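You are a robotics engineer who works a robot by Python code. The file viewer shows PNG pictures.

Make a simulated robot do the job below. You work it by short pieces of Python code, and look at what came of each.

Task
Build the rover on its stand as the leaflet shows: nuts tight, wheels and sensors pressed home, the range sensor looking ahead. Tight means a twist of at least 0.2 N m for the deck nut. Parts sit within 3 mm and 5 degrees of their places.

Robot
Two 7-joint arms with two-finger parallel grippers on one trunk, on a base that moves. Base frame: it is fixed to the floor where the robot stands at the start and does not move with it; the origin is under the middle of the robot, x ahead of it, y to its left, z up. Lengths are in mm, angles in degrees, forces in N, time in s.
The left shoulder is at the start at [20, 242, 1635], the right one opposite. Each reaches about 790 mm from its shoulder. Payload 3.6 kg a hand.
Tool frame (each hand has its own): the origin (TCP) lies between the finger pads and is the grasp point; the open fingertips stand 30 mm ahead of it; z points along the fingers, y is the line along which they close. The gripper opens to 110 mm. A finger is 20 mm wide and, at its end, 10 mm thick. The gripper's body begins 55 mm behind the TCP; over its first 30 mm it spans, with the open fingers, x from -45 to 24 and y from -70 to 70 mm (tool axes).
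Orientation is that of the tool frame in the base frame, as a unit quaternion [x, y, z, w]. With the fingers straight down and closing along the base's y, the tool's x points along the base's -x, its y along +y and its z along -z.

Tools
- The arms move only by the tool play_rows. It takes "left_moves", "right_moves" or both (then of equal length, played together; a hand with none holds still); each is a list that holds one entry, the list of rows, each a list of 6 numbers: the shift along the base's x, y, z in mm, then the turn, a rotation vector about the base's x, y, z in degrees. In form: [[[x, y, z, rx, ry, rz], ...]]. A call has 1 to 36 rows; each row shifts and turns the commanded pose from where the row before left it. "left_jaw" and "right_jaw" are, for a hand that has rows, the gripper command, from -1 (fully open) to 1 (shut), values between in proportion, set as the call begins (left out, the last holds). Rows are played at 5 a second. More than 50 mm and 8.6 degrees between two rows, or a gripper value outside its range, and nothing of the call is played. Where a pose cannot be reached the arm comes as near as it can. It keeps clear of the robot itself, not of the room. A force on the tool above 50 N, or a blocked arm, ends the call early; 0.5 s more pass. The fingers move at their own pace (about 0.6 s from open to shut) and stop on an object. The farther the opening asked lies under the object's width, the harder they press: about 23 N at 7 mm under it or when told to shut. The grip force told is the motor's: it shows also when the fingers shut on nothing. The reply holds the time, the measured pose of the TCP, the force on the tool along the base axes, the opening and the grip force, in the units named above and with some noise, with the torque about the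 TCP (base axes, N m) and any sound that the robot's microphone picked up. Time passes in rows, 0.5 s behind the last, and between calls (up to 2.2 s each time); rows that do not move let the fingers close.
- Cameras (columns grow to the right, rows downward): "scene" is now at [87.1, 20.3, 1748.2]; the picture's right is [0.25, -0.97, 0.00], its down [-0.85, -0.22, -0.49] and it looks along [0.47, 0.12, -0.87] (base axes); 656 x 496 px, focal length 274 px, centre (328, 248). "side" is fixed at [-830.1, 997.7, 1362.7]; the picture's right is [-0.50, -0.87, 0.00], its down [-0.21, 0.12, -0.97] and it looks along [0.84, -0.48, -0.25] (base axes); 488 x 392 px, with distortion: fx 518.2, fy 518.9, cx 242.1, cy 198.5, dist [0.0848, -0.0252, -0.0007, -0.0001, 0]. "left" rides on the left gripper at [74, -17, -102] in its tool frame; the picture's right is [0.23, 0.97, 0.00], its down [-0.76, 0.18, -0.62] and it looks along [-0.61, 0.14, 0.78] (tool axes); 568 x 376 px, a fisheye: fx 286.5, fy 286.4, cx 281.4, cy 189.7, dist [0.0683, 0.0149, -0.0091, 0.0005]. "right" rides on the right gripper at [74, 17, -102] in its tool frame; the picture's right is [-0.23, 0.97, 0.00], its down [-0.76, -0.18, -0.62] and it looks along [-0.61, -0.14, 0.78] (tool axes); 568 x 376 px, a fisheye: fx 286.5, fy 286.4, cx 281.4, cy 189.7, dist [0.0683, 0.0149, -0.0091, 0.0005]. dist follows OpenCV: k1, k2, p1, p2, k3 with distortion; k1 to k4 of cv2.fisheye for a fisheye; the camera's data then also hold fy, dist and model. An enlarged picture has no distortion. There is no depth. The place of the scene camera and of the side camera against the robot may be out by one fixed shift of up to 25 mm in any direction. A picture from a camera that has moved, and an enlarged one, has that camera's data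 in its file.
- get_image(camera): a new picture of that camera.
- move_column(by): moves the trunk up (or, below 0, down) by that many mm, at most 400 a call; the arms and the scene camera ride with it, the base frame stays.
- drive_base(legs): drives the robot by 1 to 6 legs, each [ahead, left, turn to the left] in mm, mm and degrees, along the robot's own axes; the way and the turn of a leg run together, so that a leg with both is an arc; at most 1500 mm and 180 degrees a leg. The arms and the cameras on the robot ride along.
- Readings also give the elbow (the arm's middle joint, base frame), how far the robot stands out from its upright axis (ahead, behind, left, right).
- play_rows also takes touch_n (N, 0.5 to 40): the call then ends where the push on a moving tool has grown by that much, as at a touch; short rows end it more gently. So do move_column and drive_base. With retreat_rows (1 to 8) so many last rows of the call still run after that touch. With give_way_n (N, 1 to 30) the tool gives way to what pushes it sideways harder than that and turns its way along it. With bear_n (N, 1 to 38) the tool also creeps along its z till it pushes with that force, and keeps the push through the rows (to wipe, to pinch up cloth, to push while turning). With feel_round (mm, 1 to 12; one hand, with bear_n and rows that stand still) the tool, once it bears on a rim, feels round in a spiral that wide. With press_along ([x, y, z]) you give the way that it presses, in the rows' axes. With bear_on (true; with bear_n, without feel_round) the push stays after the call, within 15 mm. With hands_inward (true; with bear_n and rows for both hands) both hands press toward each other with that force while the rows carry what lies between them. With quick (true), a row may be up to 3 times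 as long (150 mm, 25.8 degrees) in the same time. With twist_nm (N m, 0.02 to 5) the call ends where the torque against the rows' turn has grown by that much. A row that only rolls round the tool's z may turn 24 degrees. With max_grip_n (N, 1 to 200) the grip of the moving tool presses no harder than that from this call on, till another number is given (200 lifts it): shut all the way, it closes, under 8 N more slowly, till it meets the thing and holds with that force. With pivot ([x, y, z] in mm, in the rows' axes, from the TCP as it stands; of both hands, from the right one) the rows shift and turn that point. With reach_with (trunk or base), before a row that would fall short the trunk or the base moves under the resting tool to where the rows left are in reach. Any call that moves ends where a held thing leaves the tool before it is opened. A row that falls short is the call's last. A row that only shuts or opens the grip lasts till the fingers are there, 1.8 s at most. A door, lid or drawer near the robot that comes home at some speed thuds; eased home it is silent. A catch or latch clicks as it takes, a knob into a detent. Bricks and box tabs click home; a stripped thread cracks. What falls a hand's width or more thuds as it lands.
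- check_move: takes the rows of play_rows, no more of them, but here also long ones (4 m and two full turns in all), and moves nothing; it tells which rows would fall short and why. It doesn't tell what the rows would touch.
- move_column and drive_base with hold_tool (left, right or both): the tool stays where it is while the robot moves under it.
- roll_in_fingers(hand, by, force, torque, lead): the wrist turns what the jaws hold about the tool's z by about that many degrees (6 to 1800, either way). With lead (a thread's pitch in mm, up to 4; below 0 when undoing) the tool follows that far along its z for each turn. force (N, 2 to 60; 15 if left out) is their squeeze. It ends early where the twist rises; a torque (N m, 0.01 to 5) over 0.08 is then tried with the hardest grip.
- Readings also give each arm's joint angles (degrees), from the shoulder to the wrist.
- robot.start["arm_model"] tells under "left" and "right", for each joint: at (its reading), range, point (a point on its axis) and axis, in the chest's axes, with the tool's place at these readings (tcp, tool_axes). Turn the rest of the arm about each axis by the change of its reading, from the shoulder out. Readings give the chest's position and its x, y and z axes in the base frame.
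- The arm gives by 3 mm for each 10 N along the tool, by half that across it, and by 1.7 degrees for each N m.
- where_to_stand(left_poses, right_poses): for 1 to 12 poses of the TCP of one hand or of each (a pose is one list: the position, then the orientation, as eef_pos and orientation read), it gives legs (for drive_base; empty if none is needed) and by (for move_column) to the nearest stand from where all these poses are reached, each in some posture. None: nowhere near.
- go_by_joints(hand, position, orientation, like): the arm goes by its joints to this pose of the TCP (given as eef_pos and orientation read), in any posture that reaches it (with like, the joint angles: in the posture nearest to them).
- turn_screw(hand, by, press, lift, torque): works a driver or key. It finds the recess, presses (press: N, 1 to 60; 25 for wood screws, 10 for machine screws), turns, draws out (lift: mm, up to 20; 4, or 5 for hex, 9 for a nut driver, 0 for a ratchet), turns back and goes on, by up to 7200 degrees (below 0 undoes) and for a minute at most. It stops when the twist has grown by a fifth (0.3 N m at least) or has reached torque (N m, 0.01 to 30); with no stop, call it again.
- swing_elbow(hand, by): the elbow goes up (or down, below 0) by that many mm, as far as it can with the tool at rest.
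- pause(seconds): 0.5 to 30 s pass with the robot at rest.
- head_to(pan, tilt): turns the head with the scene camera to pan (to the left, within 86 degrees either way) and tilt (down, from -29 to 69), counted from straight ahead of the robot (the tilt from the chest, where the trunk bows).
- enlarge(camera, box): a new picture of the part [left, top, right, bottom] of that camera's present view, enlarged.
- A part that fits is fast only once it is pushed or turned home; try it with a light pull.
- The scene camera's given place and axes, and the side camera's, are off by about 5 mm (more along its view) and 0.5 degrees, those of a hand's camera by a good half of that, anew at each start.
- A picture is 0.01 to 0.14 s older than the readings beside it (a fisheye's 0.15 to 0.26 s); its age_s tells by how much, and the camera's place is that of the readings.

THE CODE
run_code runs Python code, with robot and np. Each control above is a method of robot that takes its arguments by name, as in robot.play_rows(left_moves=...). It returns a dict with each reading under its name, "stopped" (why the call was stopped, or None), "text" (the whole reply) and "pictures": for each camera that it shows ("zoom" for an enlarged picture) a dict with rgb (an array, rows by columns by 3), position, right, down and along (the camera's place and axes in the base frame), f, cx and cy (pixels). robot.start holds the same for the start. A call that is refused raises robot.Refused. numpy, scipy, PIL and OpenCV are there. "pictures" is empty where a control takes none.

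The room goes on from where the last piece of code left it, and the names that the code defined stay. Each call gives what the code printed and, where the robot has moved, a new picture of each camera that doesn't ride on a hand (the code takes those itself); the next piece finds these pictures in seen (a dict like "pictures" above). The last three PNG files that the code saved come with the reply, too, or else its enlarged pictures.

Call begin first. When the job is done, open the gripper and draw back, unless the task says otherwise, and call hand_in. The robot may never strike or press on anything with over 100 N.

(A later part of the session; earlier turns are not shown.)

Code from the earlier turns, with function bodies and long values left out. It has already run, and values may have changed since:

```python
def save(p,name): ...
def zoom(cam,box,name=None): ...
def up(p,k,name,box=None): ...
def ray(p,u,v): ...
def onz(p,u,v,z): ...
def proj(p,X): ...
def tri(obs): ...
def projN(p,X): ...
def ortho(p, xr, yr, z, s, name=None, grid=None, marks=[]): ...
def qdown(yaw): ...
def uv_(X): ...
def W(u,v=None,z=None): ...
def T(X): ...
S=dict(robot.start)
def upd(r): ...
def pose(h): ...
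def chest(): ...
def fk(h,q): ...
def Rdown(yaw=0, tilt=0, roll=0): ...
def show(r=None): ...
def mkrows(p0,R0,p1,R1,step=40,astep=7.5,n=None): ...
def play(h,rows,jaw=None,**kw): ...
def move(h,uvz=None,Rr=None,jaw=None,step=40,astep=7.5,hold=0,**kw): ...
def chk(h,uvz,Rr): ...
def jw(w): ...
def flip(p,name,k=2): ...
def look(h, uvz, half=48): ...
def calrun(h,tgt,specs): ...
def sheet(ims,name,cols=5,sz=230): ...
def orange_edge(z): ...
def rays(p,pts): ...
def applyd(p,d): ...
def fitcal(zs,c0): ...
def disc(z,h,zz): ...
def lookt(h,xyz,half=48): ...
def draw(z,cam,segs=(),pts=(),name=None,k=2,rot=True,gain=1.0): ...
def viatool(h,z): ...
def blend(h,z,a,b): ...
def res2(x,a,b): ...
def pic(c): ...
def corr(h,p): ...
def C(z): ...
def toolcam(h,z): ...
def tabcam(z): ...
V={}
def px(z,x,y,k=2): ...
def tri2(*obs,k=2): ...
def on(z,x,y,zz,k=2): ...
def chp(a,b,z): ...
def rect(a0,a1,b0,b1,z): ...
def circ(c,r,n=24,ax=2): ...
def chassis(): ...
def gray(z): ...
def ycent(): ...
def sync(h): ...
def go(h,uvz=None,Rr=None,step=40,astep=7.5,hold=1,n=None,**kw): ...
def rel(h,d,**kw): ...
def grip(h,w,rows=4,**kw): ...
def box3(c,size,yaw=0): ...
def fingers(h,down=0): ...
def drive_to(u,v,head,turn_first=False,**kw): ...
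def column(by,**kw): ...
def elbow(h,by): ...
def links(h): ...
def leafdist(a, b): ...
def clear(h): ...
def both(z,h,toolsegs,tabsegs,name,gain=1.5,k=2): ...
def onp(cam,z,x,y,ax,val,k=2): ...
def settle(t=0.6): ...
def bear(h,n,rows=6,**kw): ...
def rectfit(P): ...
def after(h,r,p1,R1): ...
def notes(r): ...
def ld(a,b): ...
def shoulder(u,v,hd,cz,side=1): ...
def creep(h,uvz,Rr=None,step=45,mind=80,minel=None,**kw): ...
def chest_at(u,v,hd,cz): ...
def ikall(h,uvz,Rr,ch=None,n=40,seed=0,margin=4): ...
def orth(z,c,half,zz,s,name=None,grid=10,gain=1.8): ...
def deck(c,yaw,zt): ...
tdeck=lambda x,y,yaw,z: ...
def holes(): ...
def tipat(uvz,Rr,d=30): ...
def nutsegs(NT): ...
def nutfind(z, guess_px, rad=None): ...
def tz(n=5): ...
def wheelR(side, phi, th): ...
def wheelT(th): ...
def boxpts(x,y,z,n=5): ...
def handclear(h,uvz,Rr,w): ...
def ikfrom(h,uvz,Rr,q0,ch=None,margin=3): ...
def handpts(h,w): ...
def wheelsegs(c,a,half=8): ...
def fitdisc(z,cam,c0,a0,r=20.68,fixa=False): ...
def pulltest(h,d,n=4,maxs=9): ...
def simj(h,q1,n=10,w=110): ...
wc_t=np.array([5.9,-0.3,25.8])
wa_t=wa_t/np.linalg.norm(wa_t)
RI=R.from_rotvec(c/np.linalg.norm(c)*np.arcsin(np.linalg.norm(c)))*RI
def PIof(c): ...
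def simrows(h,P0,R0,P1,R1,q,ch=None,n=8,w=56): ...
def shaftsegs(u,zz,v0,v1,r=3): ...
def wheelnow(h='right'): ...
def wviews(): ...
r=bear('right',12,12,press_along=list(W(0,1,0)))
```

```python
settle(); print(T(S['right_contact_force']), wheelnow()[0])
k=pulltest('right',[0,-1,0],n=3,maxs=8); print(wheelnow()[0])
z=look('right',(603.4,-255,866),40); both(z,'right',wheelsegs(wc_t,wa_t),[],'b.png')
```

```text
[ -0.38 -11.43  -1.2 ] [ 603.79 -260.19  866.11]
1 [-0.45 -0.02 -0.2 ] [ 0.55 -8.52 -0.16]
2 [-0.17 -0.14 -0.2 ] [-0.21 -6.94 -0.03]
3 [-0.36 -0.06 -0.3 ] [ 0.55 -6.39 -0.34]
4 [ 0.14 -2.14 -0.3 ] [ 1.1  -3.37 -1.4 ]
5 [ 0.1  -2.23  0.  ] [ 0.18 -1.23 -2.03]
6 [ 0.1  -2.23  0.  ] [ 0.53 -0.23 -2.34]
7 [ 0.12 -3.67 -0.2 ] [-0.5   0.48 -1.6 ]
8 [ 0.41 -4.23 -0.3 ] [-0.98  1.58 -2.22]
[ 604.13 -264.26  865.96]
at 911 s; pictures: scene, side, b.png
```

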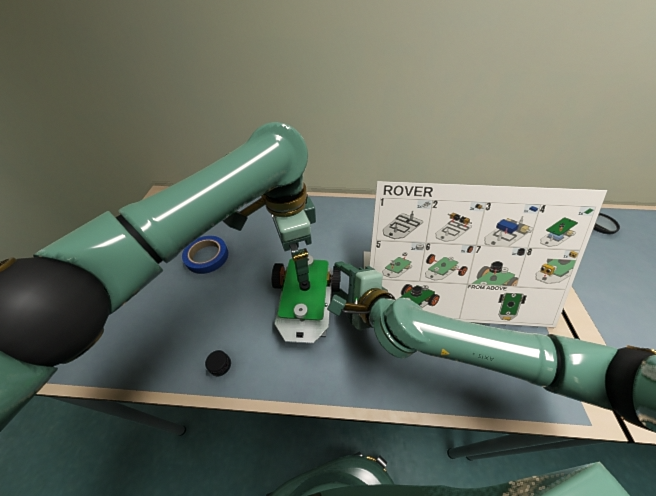

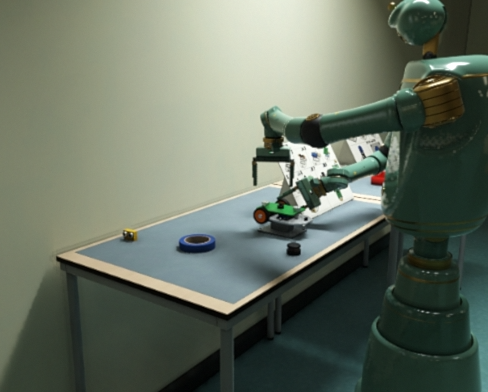

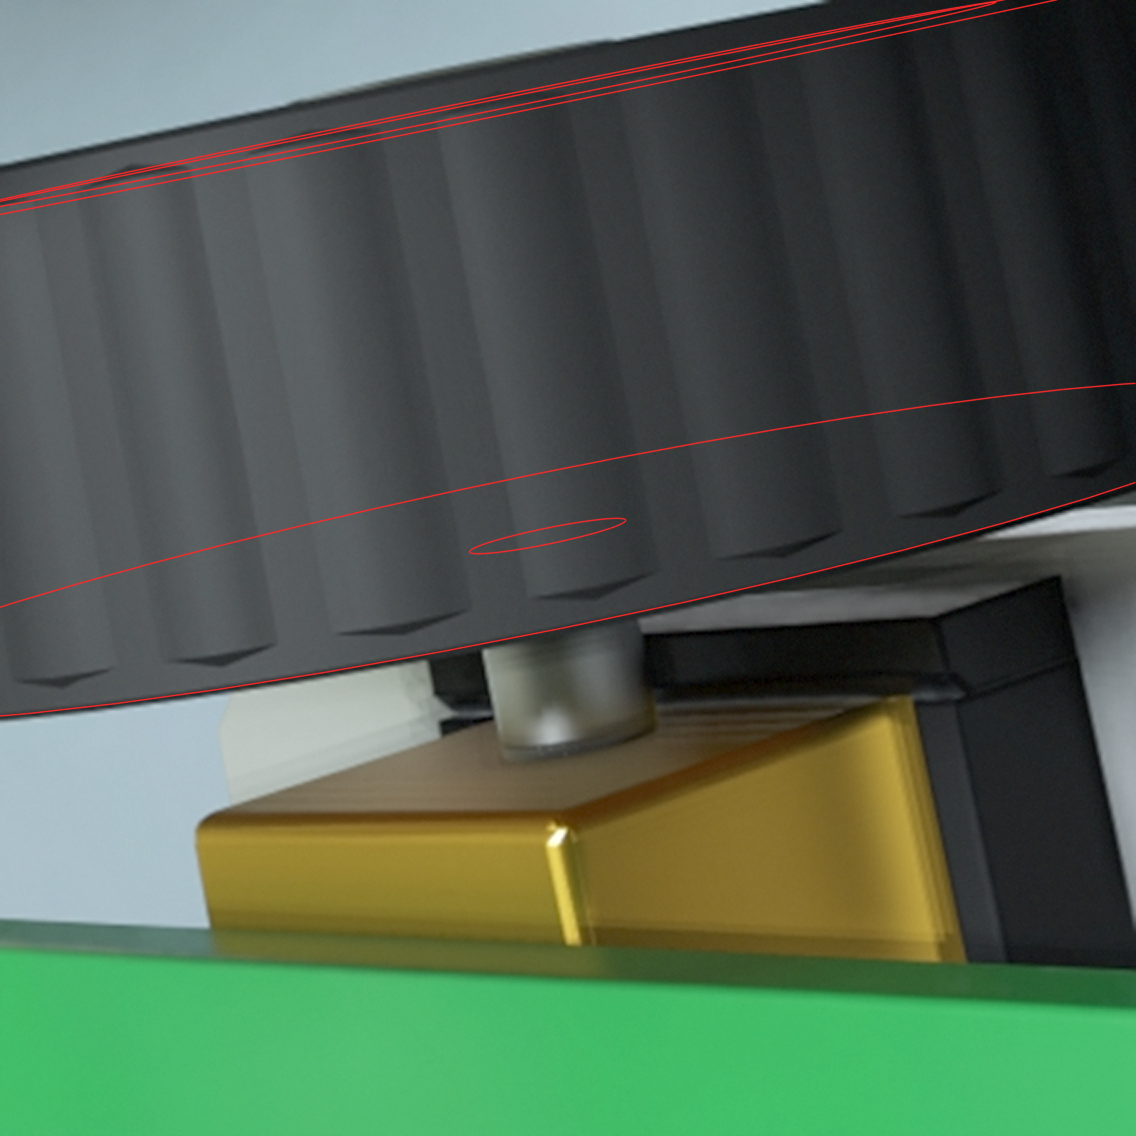

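```python
r=rel('right',[0,1.3,-0.6],n=2); settle(); print(wheelnow()[0],T(S['right_contact_force']))
grip('right',72,rows=6); sync('right')
r=rel('right',[-42,-3,27],step=5,touch_n=4); show(r)
r=rel('right',[-50,-10,60],step=20); show(r); settle()
z=look('left',(585,-198,880),130); draw(z,tabcam(z),[],name='a.png',gain=1.4)
z=look('right',(590,-230,866),70); draw(z,tabcam(z),wheelsegs((603.5,-262.5,866.4),(0,1,0)),name='b.png',gain=1.4)
```

```text
[ 603.96 -264.3   866.  ] [ 0.27 -0.12 -1.9 ]
right width 72.0 grip 0.1 F [0.49 0.11 0.1 ]
left uvz [ 589.06 -179.4   989.7 ] z [-0.01 -0.   -1.  ] y [ 0.91  0.42 -0.01] F [-0.04 -0.09 -0.1 ] w 109.9 g 0.0 elb [ 346.  -25. 1178.]
right uvz [ 545.79 -283.72  905.1 ] z [ 0.72  0.5  -0.47] y [ 0.55 -0.    0.84] F [ 0.31 -0.03 -0.3 ] w 72.0 g 0.0 elb [ 358. -668. 1024.]
base [  95.09 -297.82] 23.9 chest z 1263.9 t 916.2
left uvz [ 589.06 -179.4   989.6 ] z [-0.01 -0.   -1.  ] y [ 0.91  0.42 -0.01] F [0.08 1.17 0.1 ] w 109.9 g 0.0 elb [ 342.  -26. 1177.]
right uvz [ 496.99 -293.74  965.5 ] z [ 0.72  0.5  -0.47] y [ 0.55 -0.    0.84] F [-0.03 -0.31  1.1 ] w 72.0 g 0.1 elb [ 349. -678. 1029.]
base [  95.09 -297.82] 23.9 chest z 1263.9 t 917.5
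at 918 s; pictures: scene, side, a.png, b.png
```

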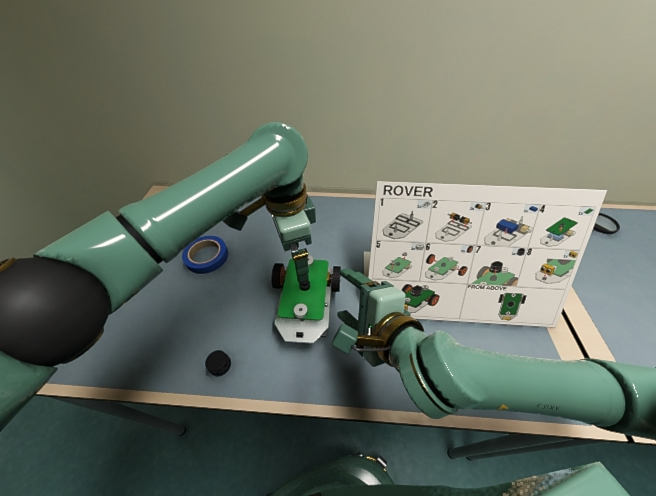

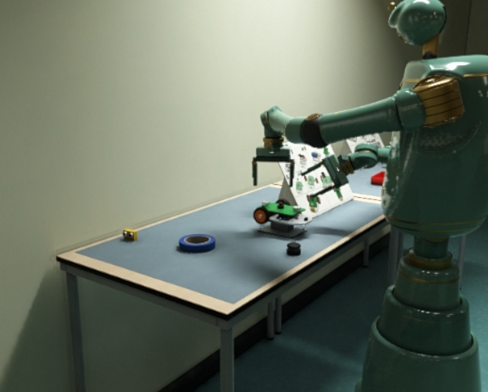

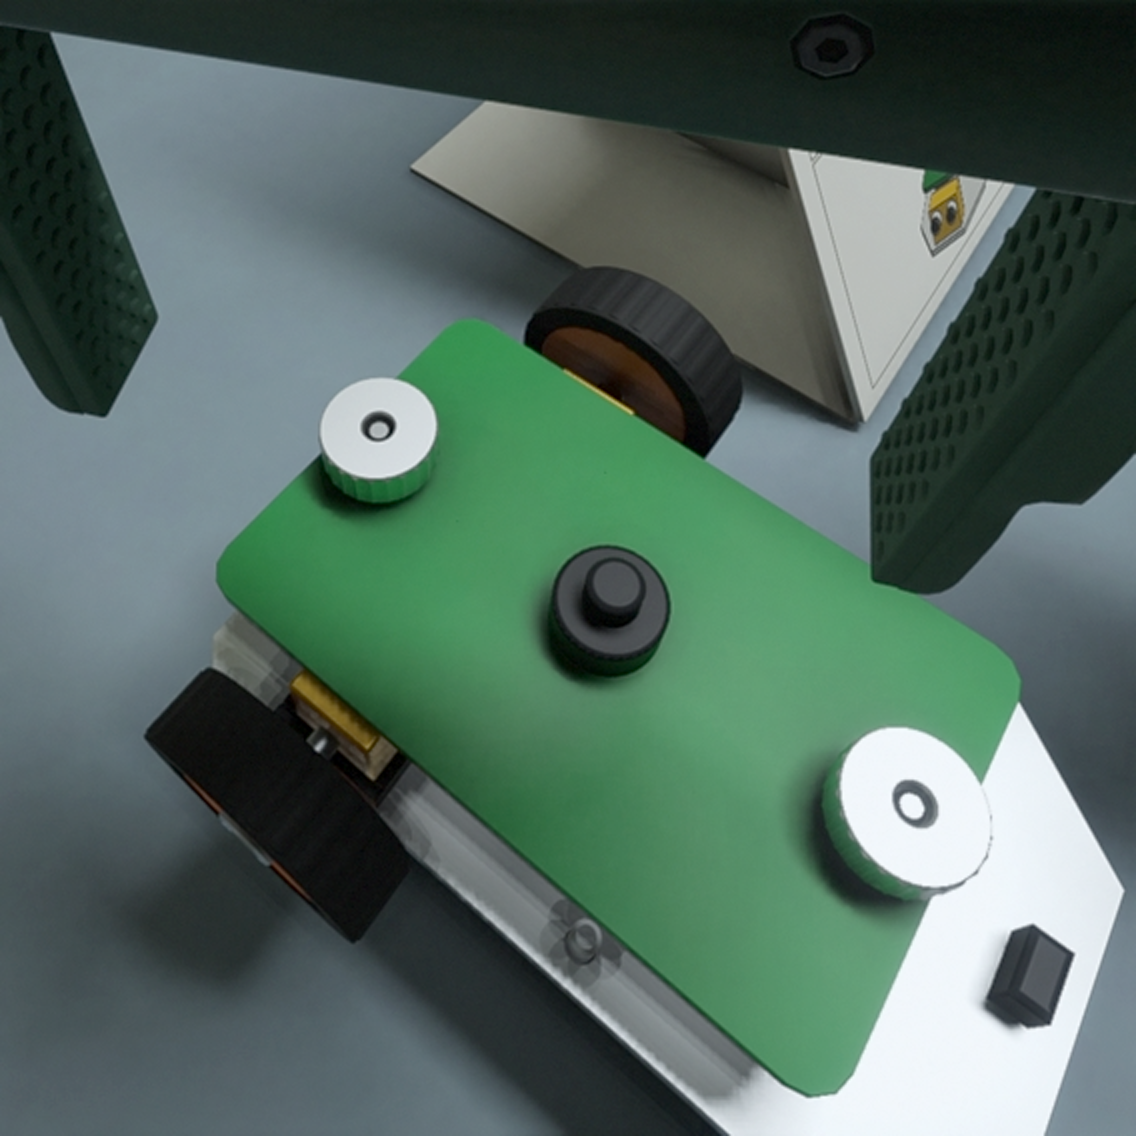

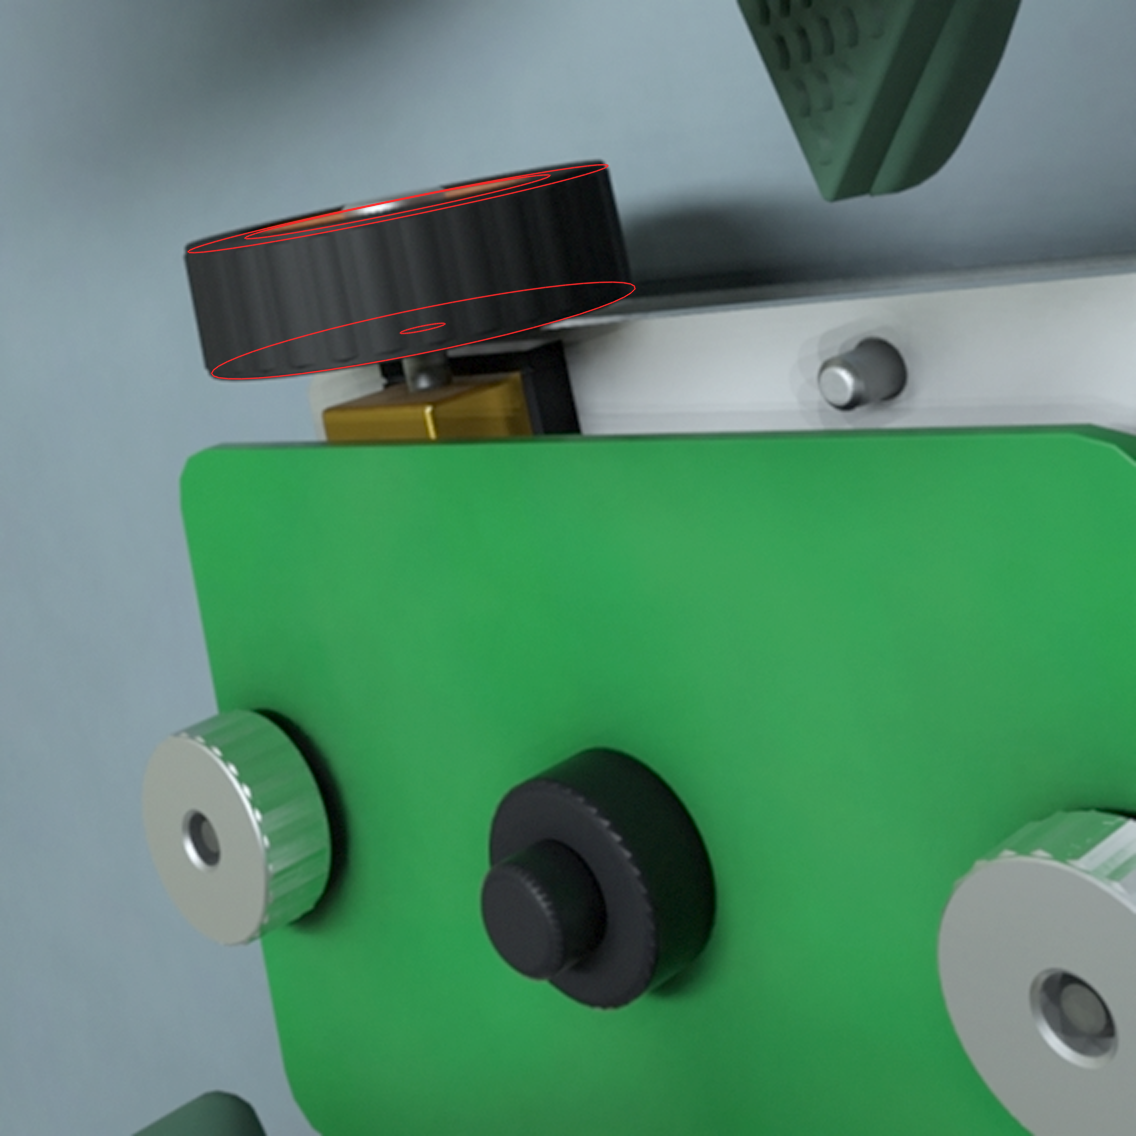

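```python
def cyl(c,r,z0,z1,n=36):
    t=np.linspace(0,2*np.pi,n+1); return [[np.array([c[0]+r*np.cos(a),c[1]+r*np.sin(a),zz]) for a in t] for zz in (z0,z1)]
post=lambda c: cyl(c,11.5,881.7,892)+cyl(c,5.75,892,901)
ims=[]
for h in ('left','right'):
    z=look(h,(569.7,-198,895),26); V['post_'+h]=z; ims.append(draw(z,tabcam(z),post((569.7,-198)),gain=1.8,k=1))
for h in ('left','right'):
    z=look(h,(472.4,-198,862),26); V['peg_'+h]=z; ims.append(draw(z,tabcam(z),[],[(472.4,-198,865.4)],gain=1.8,k=1))
print(ims[0].shape); sheet(ims,'a.png',2,568)
r=go('left',(425,-60,960),Rdown(-65),step=30); show(r); settle()
z=look('left',(425,-39,820),60); V['lid1']=z; draw(z,tabcam(z),cyl((425,-39),22.5,800.5,830),name='b.png',gain=1.8)
```

```text
(568, 568, 3)
left uvz [425.67 -59.59 959.4 ] z [-0. -0. -1.] y [ 0.91  0.42 -0.  ] F [-0.7   0.64 -0.7 ] w 109.9 g 0.0 elb [ 235.  158. 1143.]
right uvz [ 497.31 -293.77  965.3 ] z [ 0.72  0.5  -0.47] y [ 0.55 -0.    0.84] F [-0.17 -1.13 -0.2 ] w 72.0 g 0.0 elb [ 349. -678. 1029.]
base [  95.09 -297.82] 23.9 chest z 1263.9 t 920.1
at 921 s; pictures: scene, side, a.png, b.png
```

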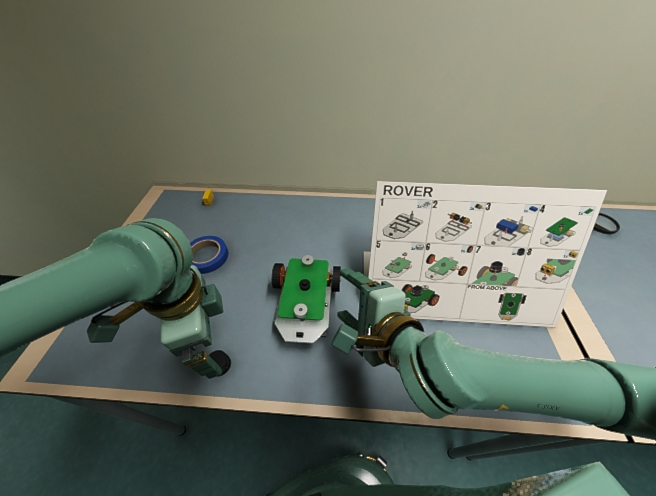

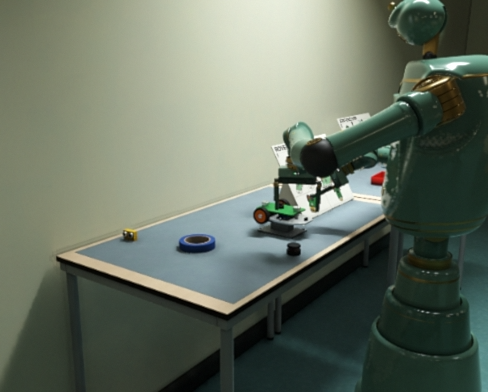

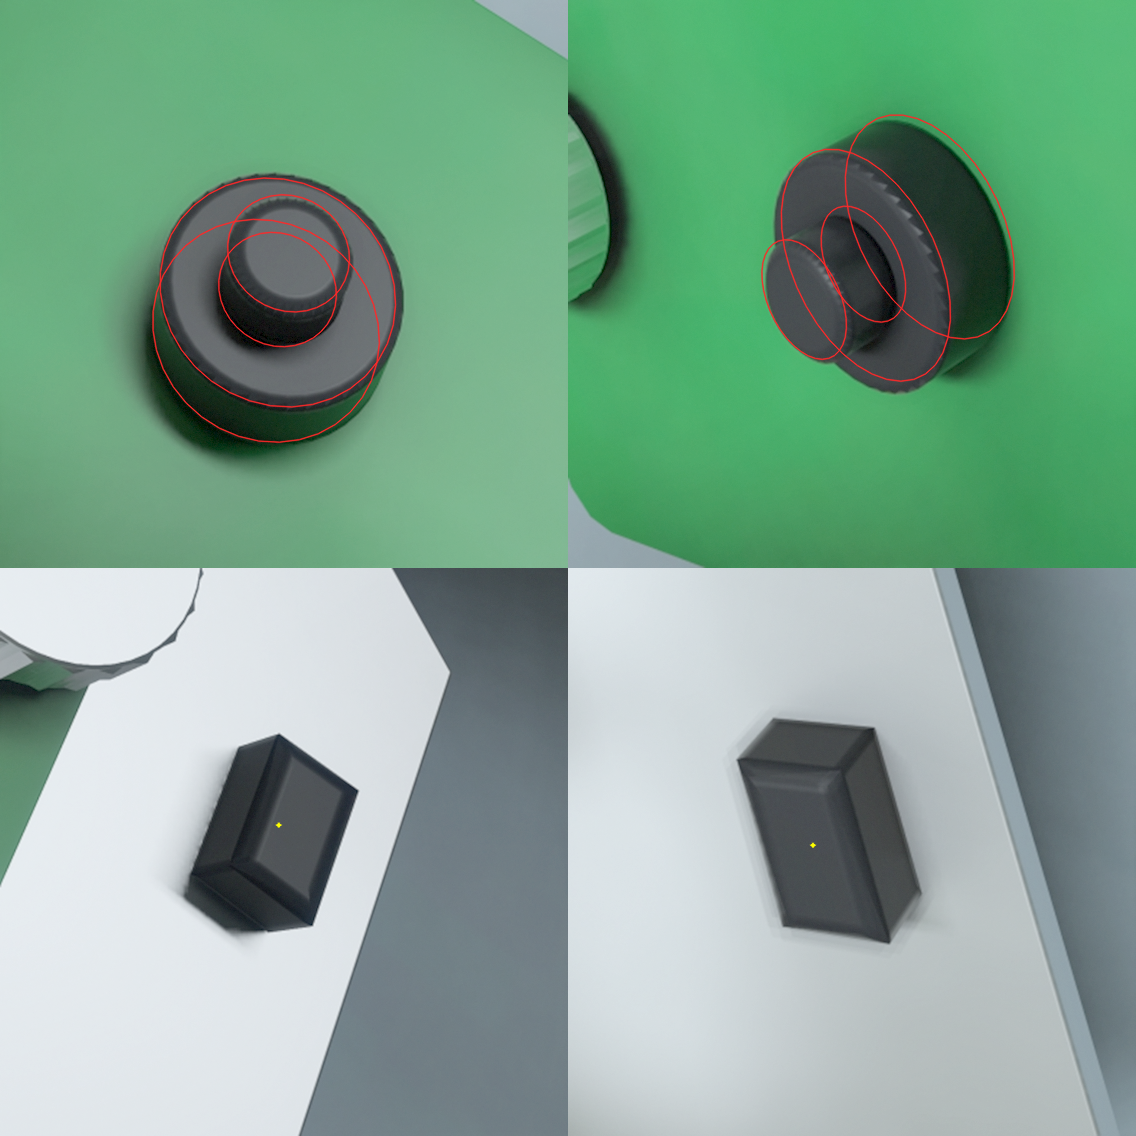

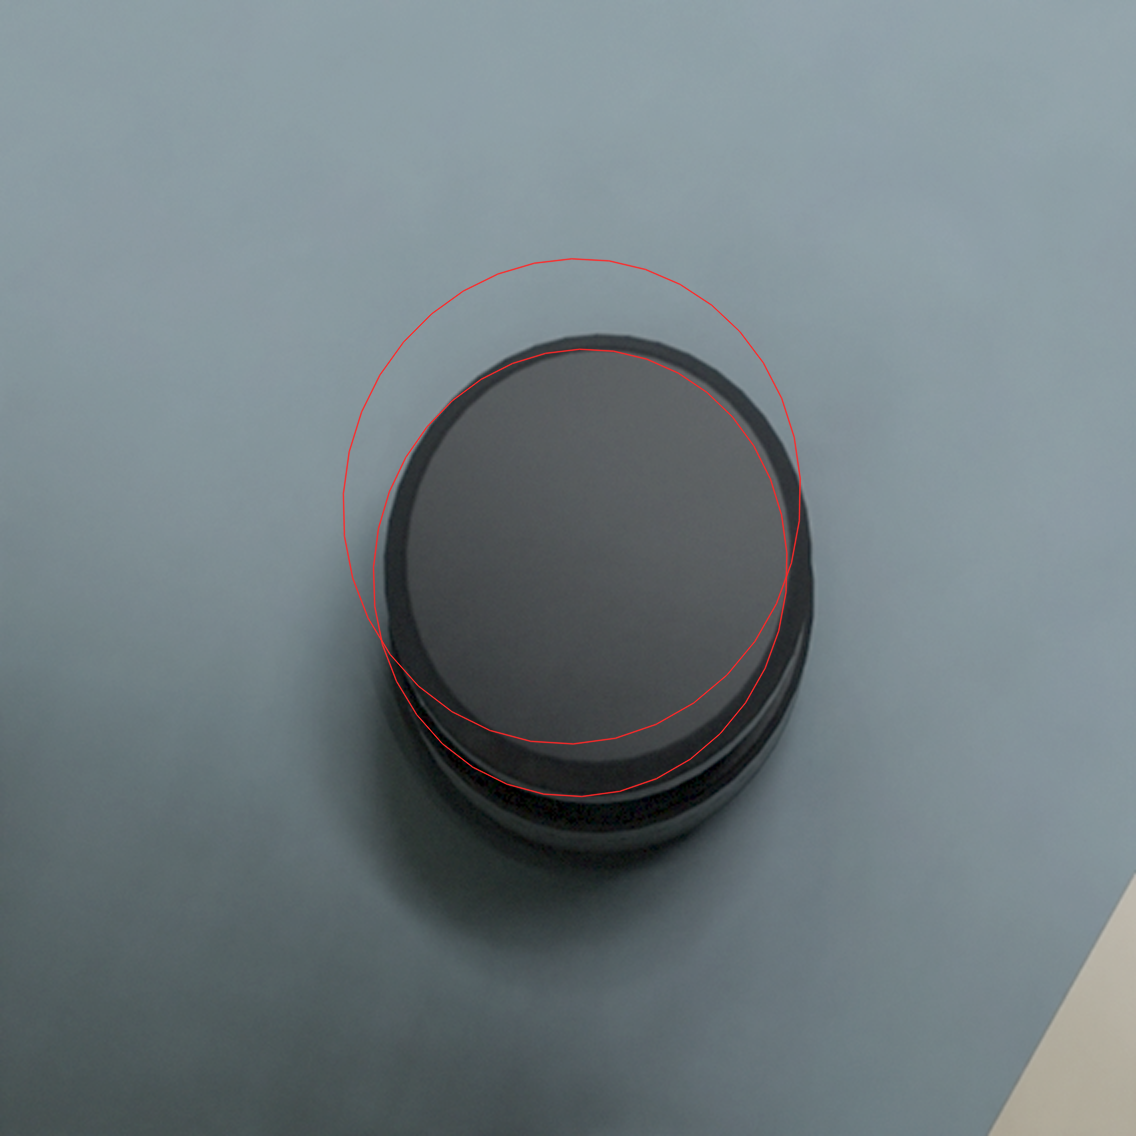

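```python
r=go('left',(410,-10,905),Rdown(-65,35),step=25); show(r); settle()
z=look('left',(420,-35,818),55); V['lid2']=z; draw(z,tabcam(z),[],name='b.png',gain=2.0)
for zz in (826,830,834,838):
    pts=np.array([on(V['lid1'],x,y,zz) for x,y in [(406,560),(597,350),(788,555),(597,761)]]); print(zz,pts.mean(0),np.linalg.norm(pts[0]-pts[2]),np.linalg.norm(pts[1]-pts[3]))
print('post',tri2((V['post_left'],289,252),(V['post_right'],801-568,301),k=1))
pl=[(279,735-568),(358,791-568),(313,925-568),(231,868-568)]; pr=[(738-568,760-568),(845-568,769-568),(889-568,942-568),(783-568,926-568)]
for a,b in zip(pl,pr): print(tri2((V['peg_left'],*a),(V['peg_right'],*b),k=1))
```

```text
left uvz [411.19  -7.28 906.4 ] z [ 0.24 -0.52 -0.82] y [ 0.91  0.42 -0.  ] F [-0.23  0.21 -0.3 ] w 109.9 g 0.0 elb [  95.  193. 1078.]
right uvz [ 496.98 -293.52  965.4 ] z [ 0.72  0.5  -0.47] y [ 0.55 -0.    0.84] F [0.39 0.38 0.1 ] w 72.0 g 0.0 elb [ 349. -678. 1029.]
base [  94.99 -297.78] 23.9 chest z 1264.2 t 922.7
826 [419.9  -36.57 826.  ] 37.58164703667839 37.639353106174724
830 [419.24 -35.9  830.  ] 36.94886943342851 37.00560388216774
834 [418.58 -35.24 834.  ] 36.31609183017864 36.371854658160686
838 [417.92 -34.57 838.  ] 35.683314226928765 35.738105434153674
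post (array([ 569.59, -197.91,  901.38]), [0.03, 0.03])
(array([ 475.64, -205.06,  867.13]), [0.19, 0.19])
(array([ 467.69, -205.24,  866.85]), [0.13, 0.13])
(array([ 467.76, -191.57,  867.25]), [0.23, 0.23])
(array([ 475.56, -191.28,  867.08]), [0.31, 0.31])
at 923 s; pictures: scene, side, b.png
```

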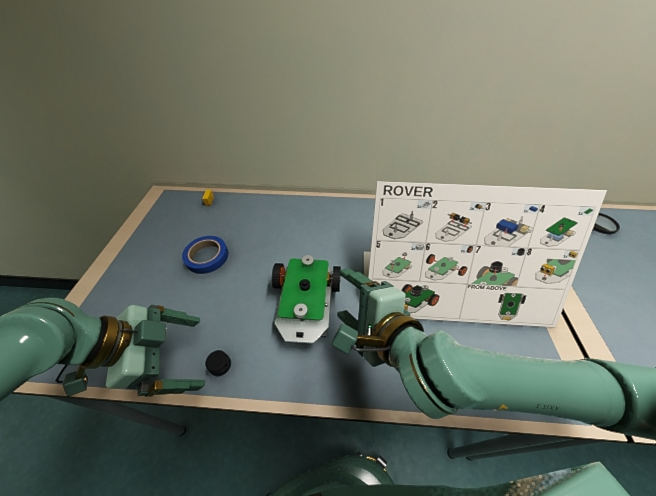

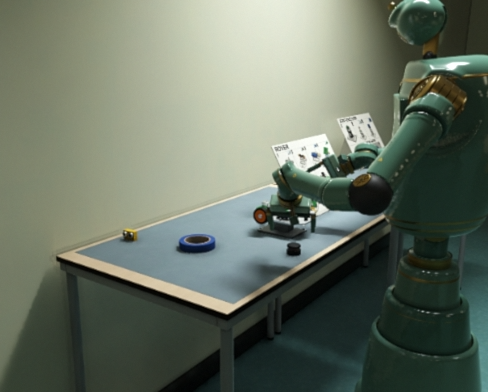

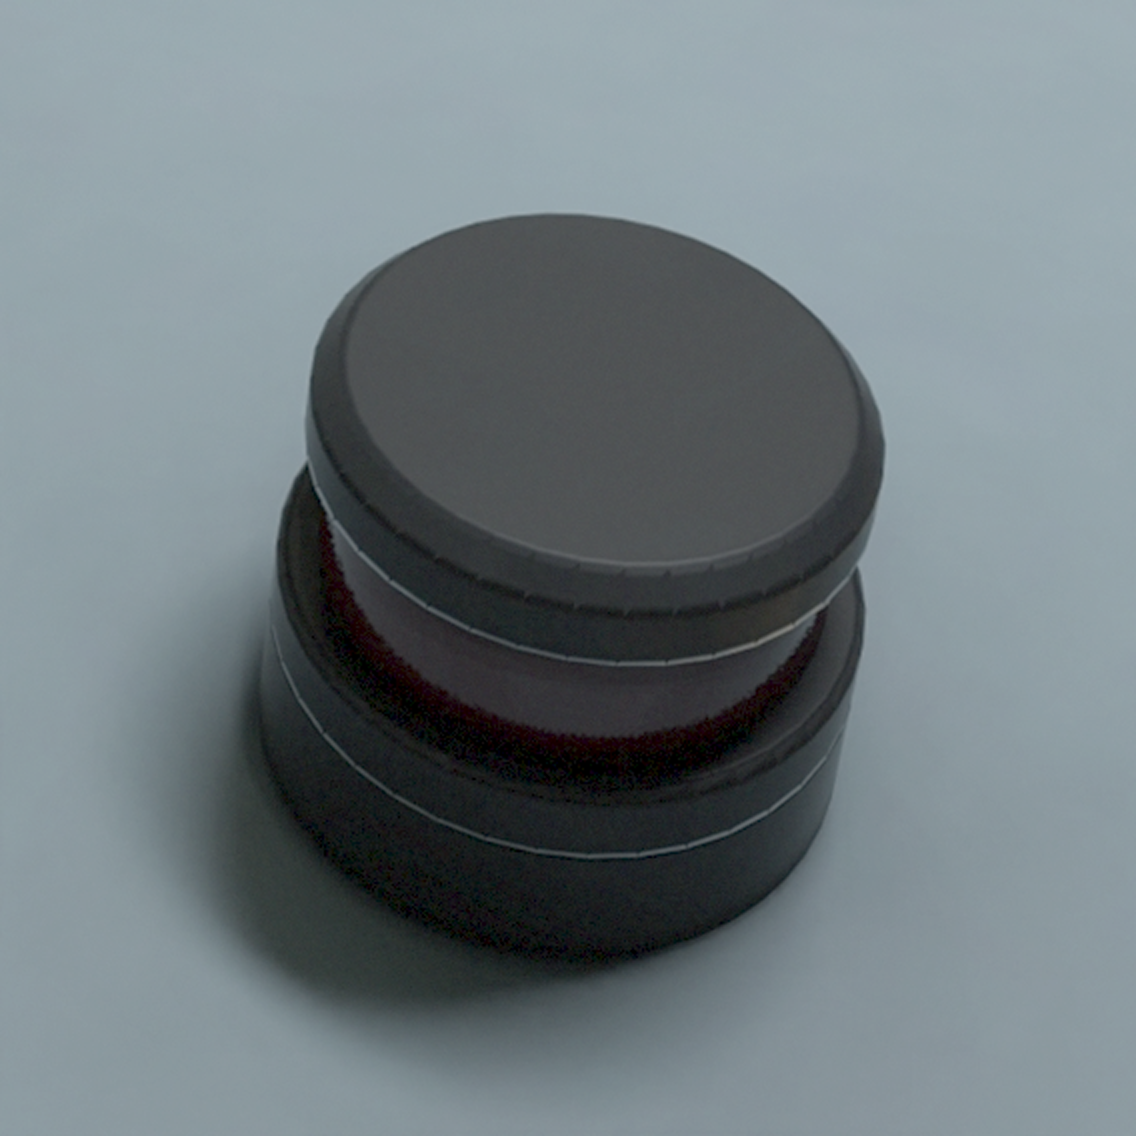

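```python
def cfit(P):
    A=np.c_[2*P[:,:2],np.ones(len(P))]; s=np.linalg.lstsq(A,(P[:,:2]**2).sum(1),rcond=None)[0]; return s[:2].round(2),round(np.sqrt(s[2]+s[0]**2+s[1]**2),2)
e1=[(406,560),(597,350),(788,555),(597,761)]; e2=[(347,370),(560,214),(858,425),(650,564),(450,507),(800,528),(730,256),(400,257)]
for zz in (830,832,834,836):
    print(zz,cfit(np.array([on(V['lid1'],x,y,zz) for x,y in e1])),cfit(np.array([on(V['lid2'],x,y,zz) for x,y in e2])))
print('bottom',cfit(np.array([on(V['lid2'],x,y,800.5) for x,y in [(262,740),(330,857),(450,930),(590,960),(720,927),(815,840)]])))
def lidsegs(c,z0): return cyl(c,23,z0,z0+15)+cyl(c,20.7,z0+26,z0+31)+cyl(c,18.3,z0+33,z0+33)
draw(V['lid2'],tabcam(V['lid2']),lidsegs((418.8,-35.5),800.5),name='a.png',gain=2)
```

```text
830 (array([419.59, -36.36]), np.float64(18.51)) (array([420.3 , -36.83]), np.float64(18.61))
832 (array([419.25, -36.03]), np.float64(18.35)) (array([419.07, -34.59]), np.float64(18.3))
834 (array([418.92, -35.69]), np.float64(18.19)) (array([417.84, -32.36]), np.float64(17.98))
836 (array([418.59, -35.36]), np.float64(18.03)) (array([416.61, -30.13]), np.float64(17.67))
bottom (array([420.33, -36.63]), np.float64(22.15))
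at 923 s; pictures: a.png
```

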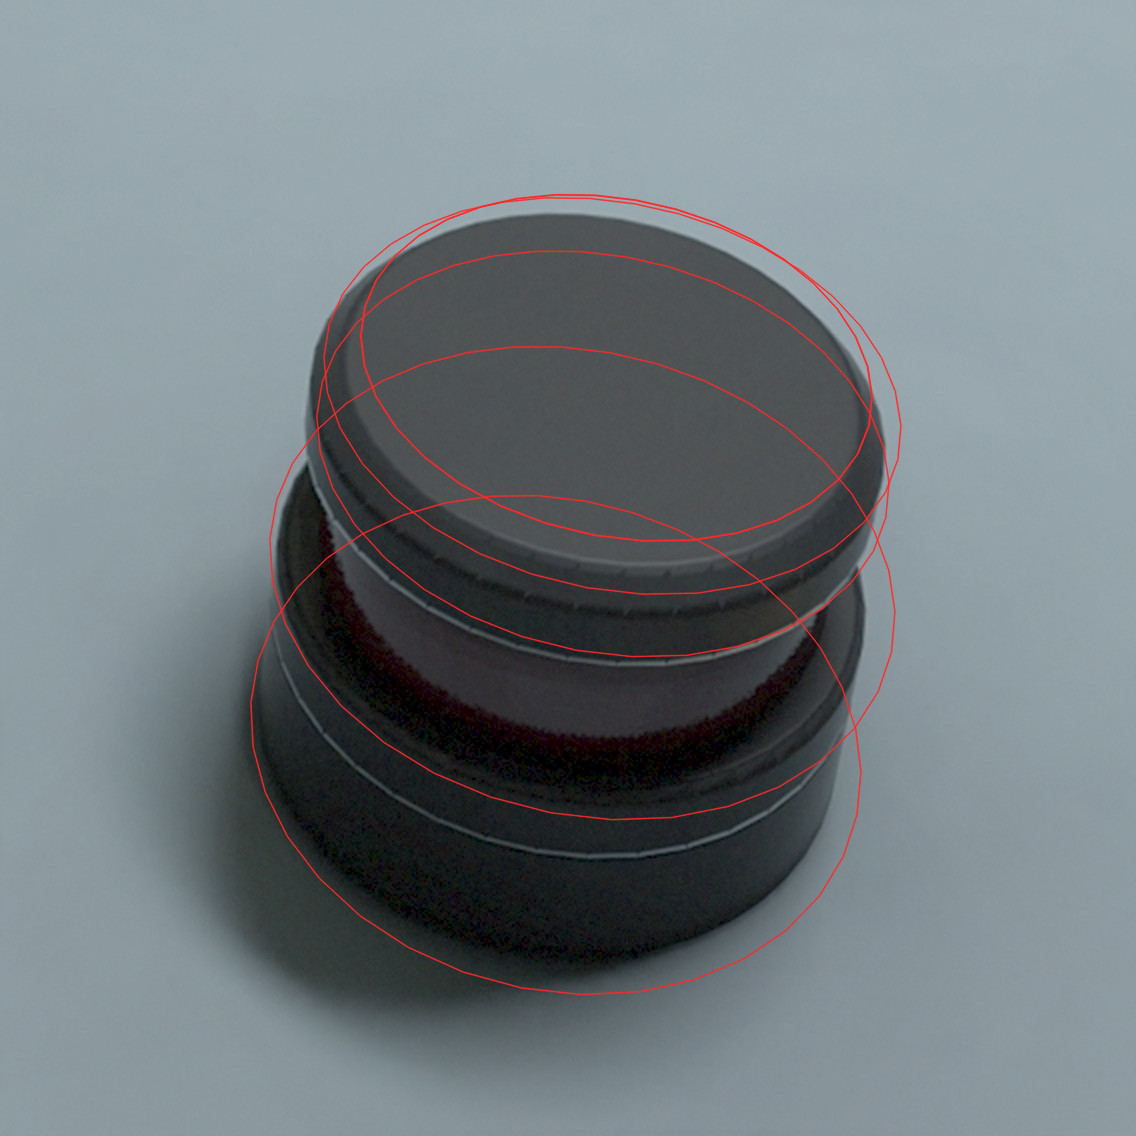

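```python
LC=np.array([419.8,-36.3]); RL=Rdown(-50)
def lidsegs(c,z0): return cyl(c,22,z0,z0+15)+cyl(c,21,z0+24,z0+28)+cyl(c,18.5,z0+30,z0+30)[:1]
print(chk('left',(569.6,-198,935),RL))
r=go('left',(LC[0],LC[1],885),RL,step=20,jaw=jw(70)); settle()
z=look('left',(LC[0],LC[1],820),70); draw(z,tabcam(z),lidsegs(LC,800.5),name='a.png',gain=2)
r=go('left',(LC[0],LC[1],834.5),RL,step=5,touch_n=4); show(r)
if not r['stopped']:
    grip('left',None,rows=6); settle(); PG=pose('left'); print(T(PG[0]))
    z=look('left',(LC[0],LC[1],820),70); draw(z,tabcam(z),lidsegs(LC,800.5),name='b.png',gain=2)
```

```text
every row is in reach
left uvz [418.55 -36.71 833.6 ] z [ 0. -0. -1.] y [0.76 0.64 0.  ] F [ 0.09  0.94 -0.3 ] w 70.0 g 0.2 elb [ 190.  137. 1063.]
right uvz [ 496.98 -293.52  965.5 ] z [ 0.72  0.5  -0.47] y [ 0.55 -0.    0.84] F [-0.68  0.19  0.1 ] w 72.0 g 0.0 elb [ 349. -678. 1029.]
base [  95.09 -297.82] 23.9 chest z 1262.9 t 928.3
left width 42.8 grip 23.0 F [ 0.05 -0.13 -0.2 ]
[418.91 -36.65 834.  ]
at 931 s; pictures: scene, side, a.png, b.png
```

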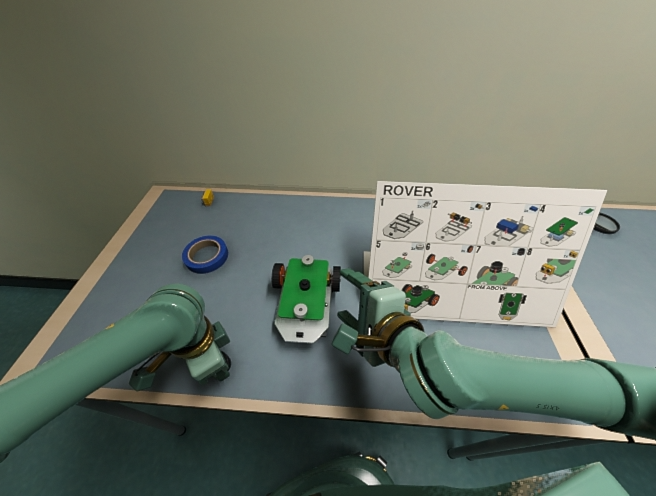

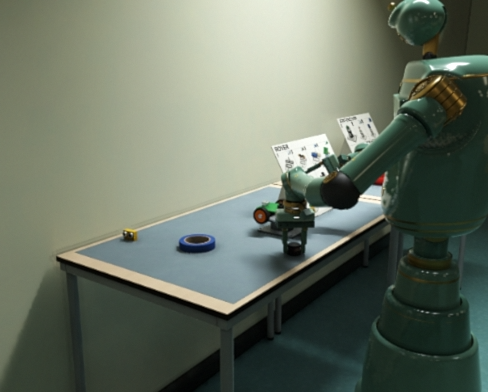

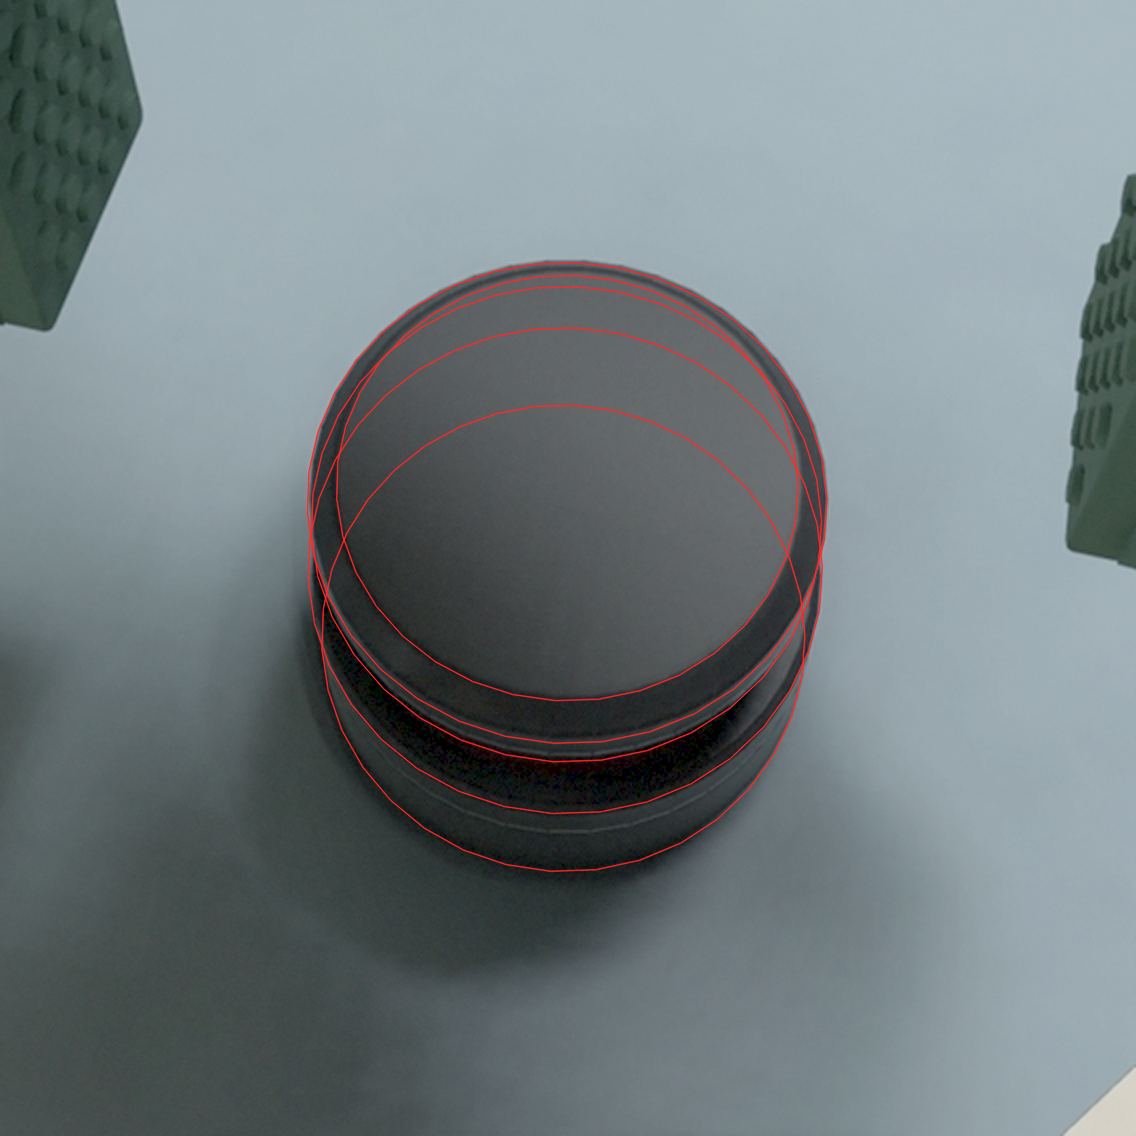

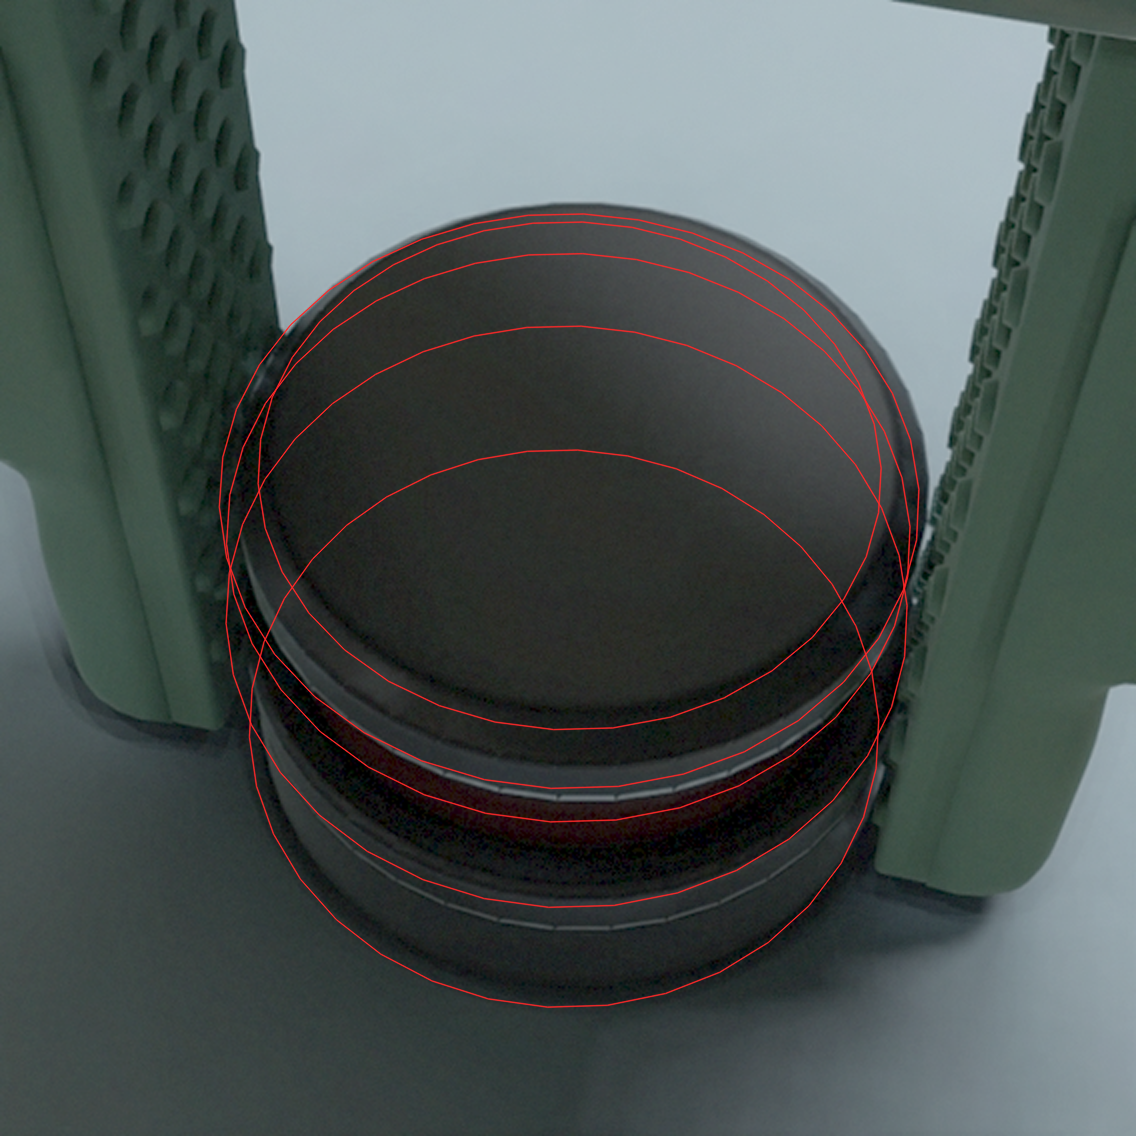

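```python
r=rel('left',[0,0,15],step=5); r=go('left',(440,-80,975),RL,step=30); show(r); settle()
def lidT(c): # c: tool xy + z of the bottom
    return cyl(c,22,c[2],c[2]-15)+cyl(c,21,c[2]-24,c[2]-28)+cyl(c,18.5,c[2]-30,c[2]-30)[:1]
lc_t=np.array([-0.8,0,33.2])
z=lookt('left',(0,0,14),70); V['lidheld']=z; draw(z,toolcam('left',z),lidT(lc_t),name='a.png',gain=2)
RW=Rdown(30,55)
q=np.array(S['right_joint angles'])
q=simrows('right',T(pose('right')[0]),RI,(440,-300,970),RW,q,n=4,w=110); q=simrows('right',(440,-300,970),RW,(440,-280,925),RW,q,n=1,w=110)
```

```text
left uvz [440.13 -81.68 977.4 ] z [-0. -0. -1.] y [ 0.77  0.64 -0.  ] F [ 0.09 -0.04 -0.9 ] w 42.8 g 23.4 elb [ 257.  140. 1143.]
right uvz [ 497.07 -293.56  965.4 ] z [ 0.72  0.5  -0.47] y [ 0.55 -0.    0.84] F [0.47 0.56 0.3 ] w 72.0 g 0.1 elb [ 347. -680. 1031.]
base [  95.09 -297.82] 23.9 chest z 1262.9 t 934.2
0.0 [ 497. -294.  965.] [  7.  46. -52. 140. 133.  78. -31.] 0.0 [ 349. -677. 1027.] [ 359. -389. 1055.] (94, 103)
0.25 [ 483. -295.  967.] [ 12.  48. -59. 141. 131.  84. -56.] 5.2 [ 367. -676. 1035.] [ 350. -388. 1057.] (94, 102)
0.5 [ 469. -297.  968.] [ 17.  47. -67. 141. 127.  90. -82.] 14.5 [ 380. -667. 1036.] [ 338. -381. 1055.] (101, 103)
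0.75 [ 454. -298.  969.] [  22.   45.  -75.  141.  121.  100. -109.] 21.5 [ 395. -651. 1034.] [ 322. -371. 1054.] (119, 110)
1.0 [ 440. -300.  970.] [  27.   42.  -84.  141.  112.  113. -139.] 25.5 [ 407. -630. 1030.] [ 303. -362. 1053.] (144, 123)
0.0 [ 440. -300.  970.] [  32.   42.  -89.  141.  112.  116. -137.] 25.5 [ 423. -624. 1039.] [ 303. -362. 1053.] (144, 123)
1.0 [ 440. -280.  925.] [  32.   42.  -90.  137.  117.  109. -131.] 0.0 [ 422. -623. 1037.] [ 305. -358. 1034.] (99, 102)
at 935 s; pictures: scene, side, a.png
```

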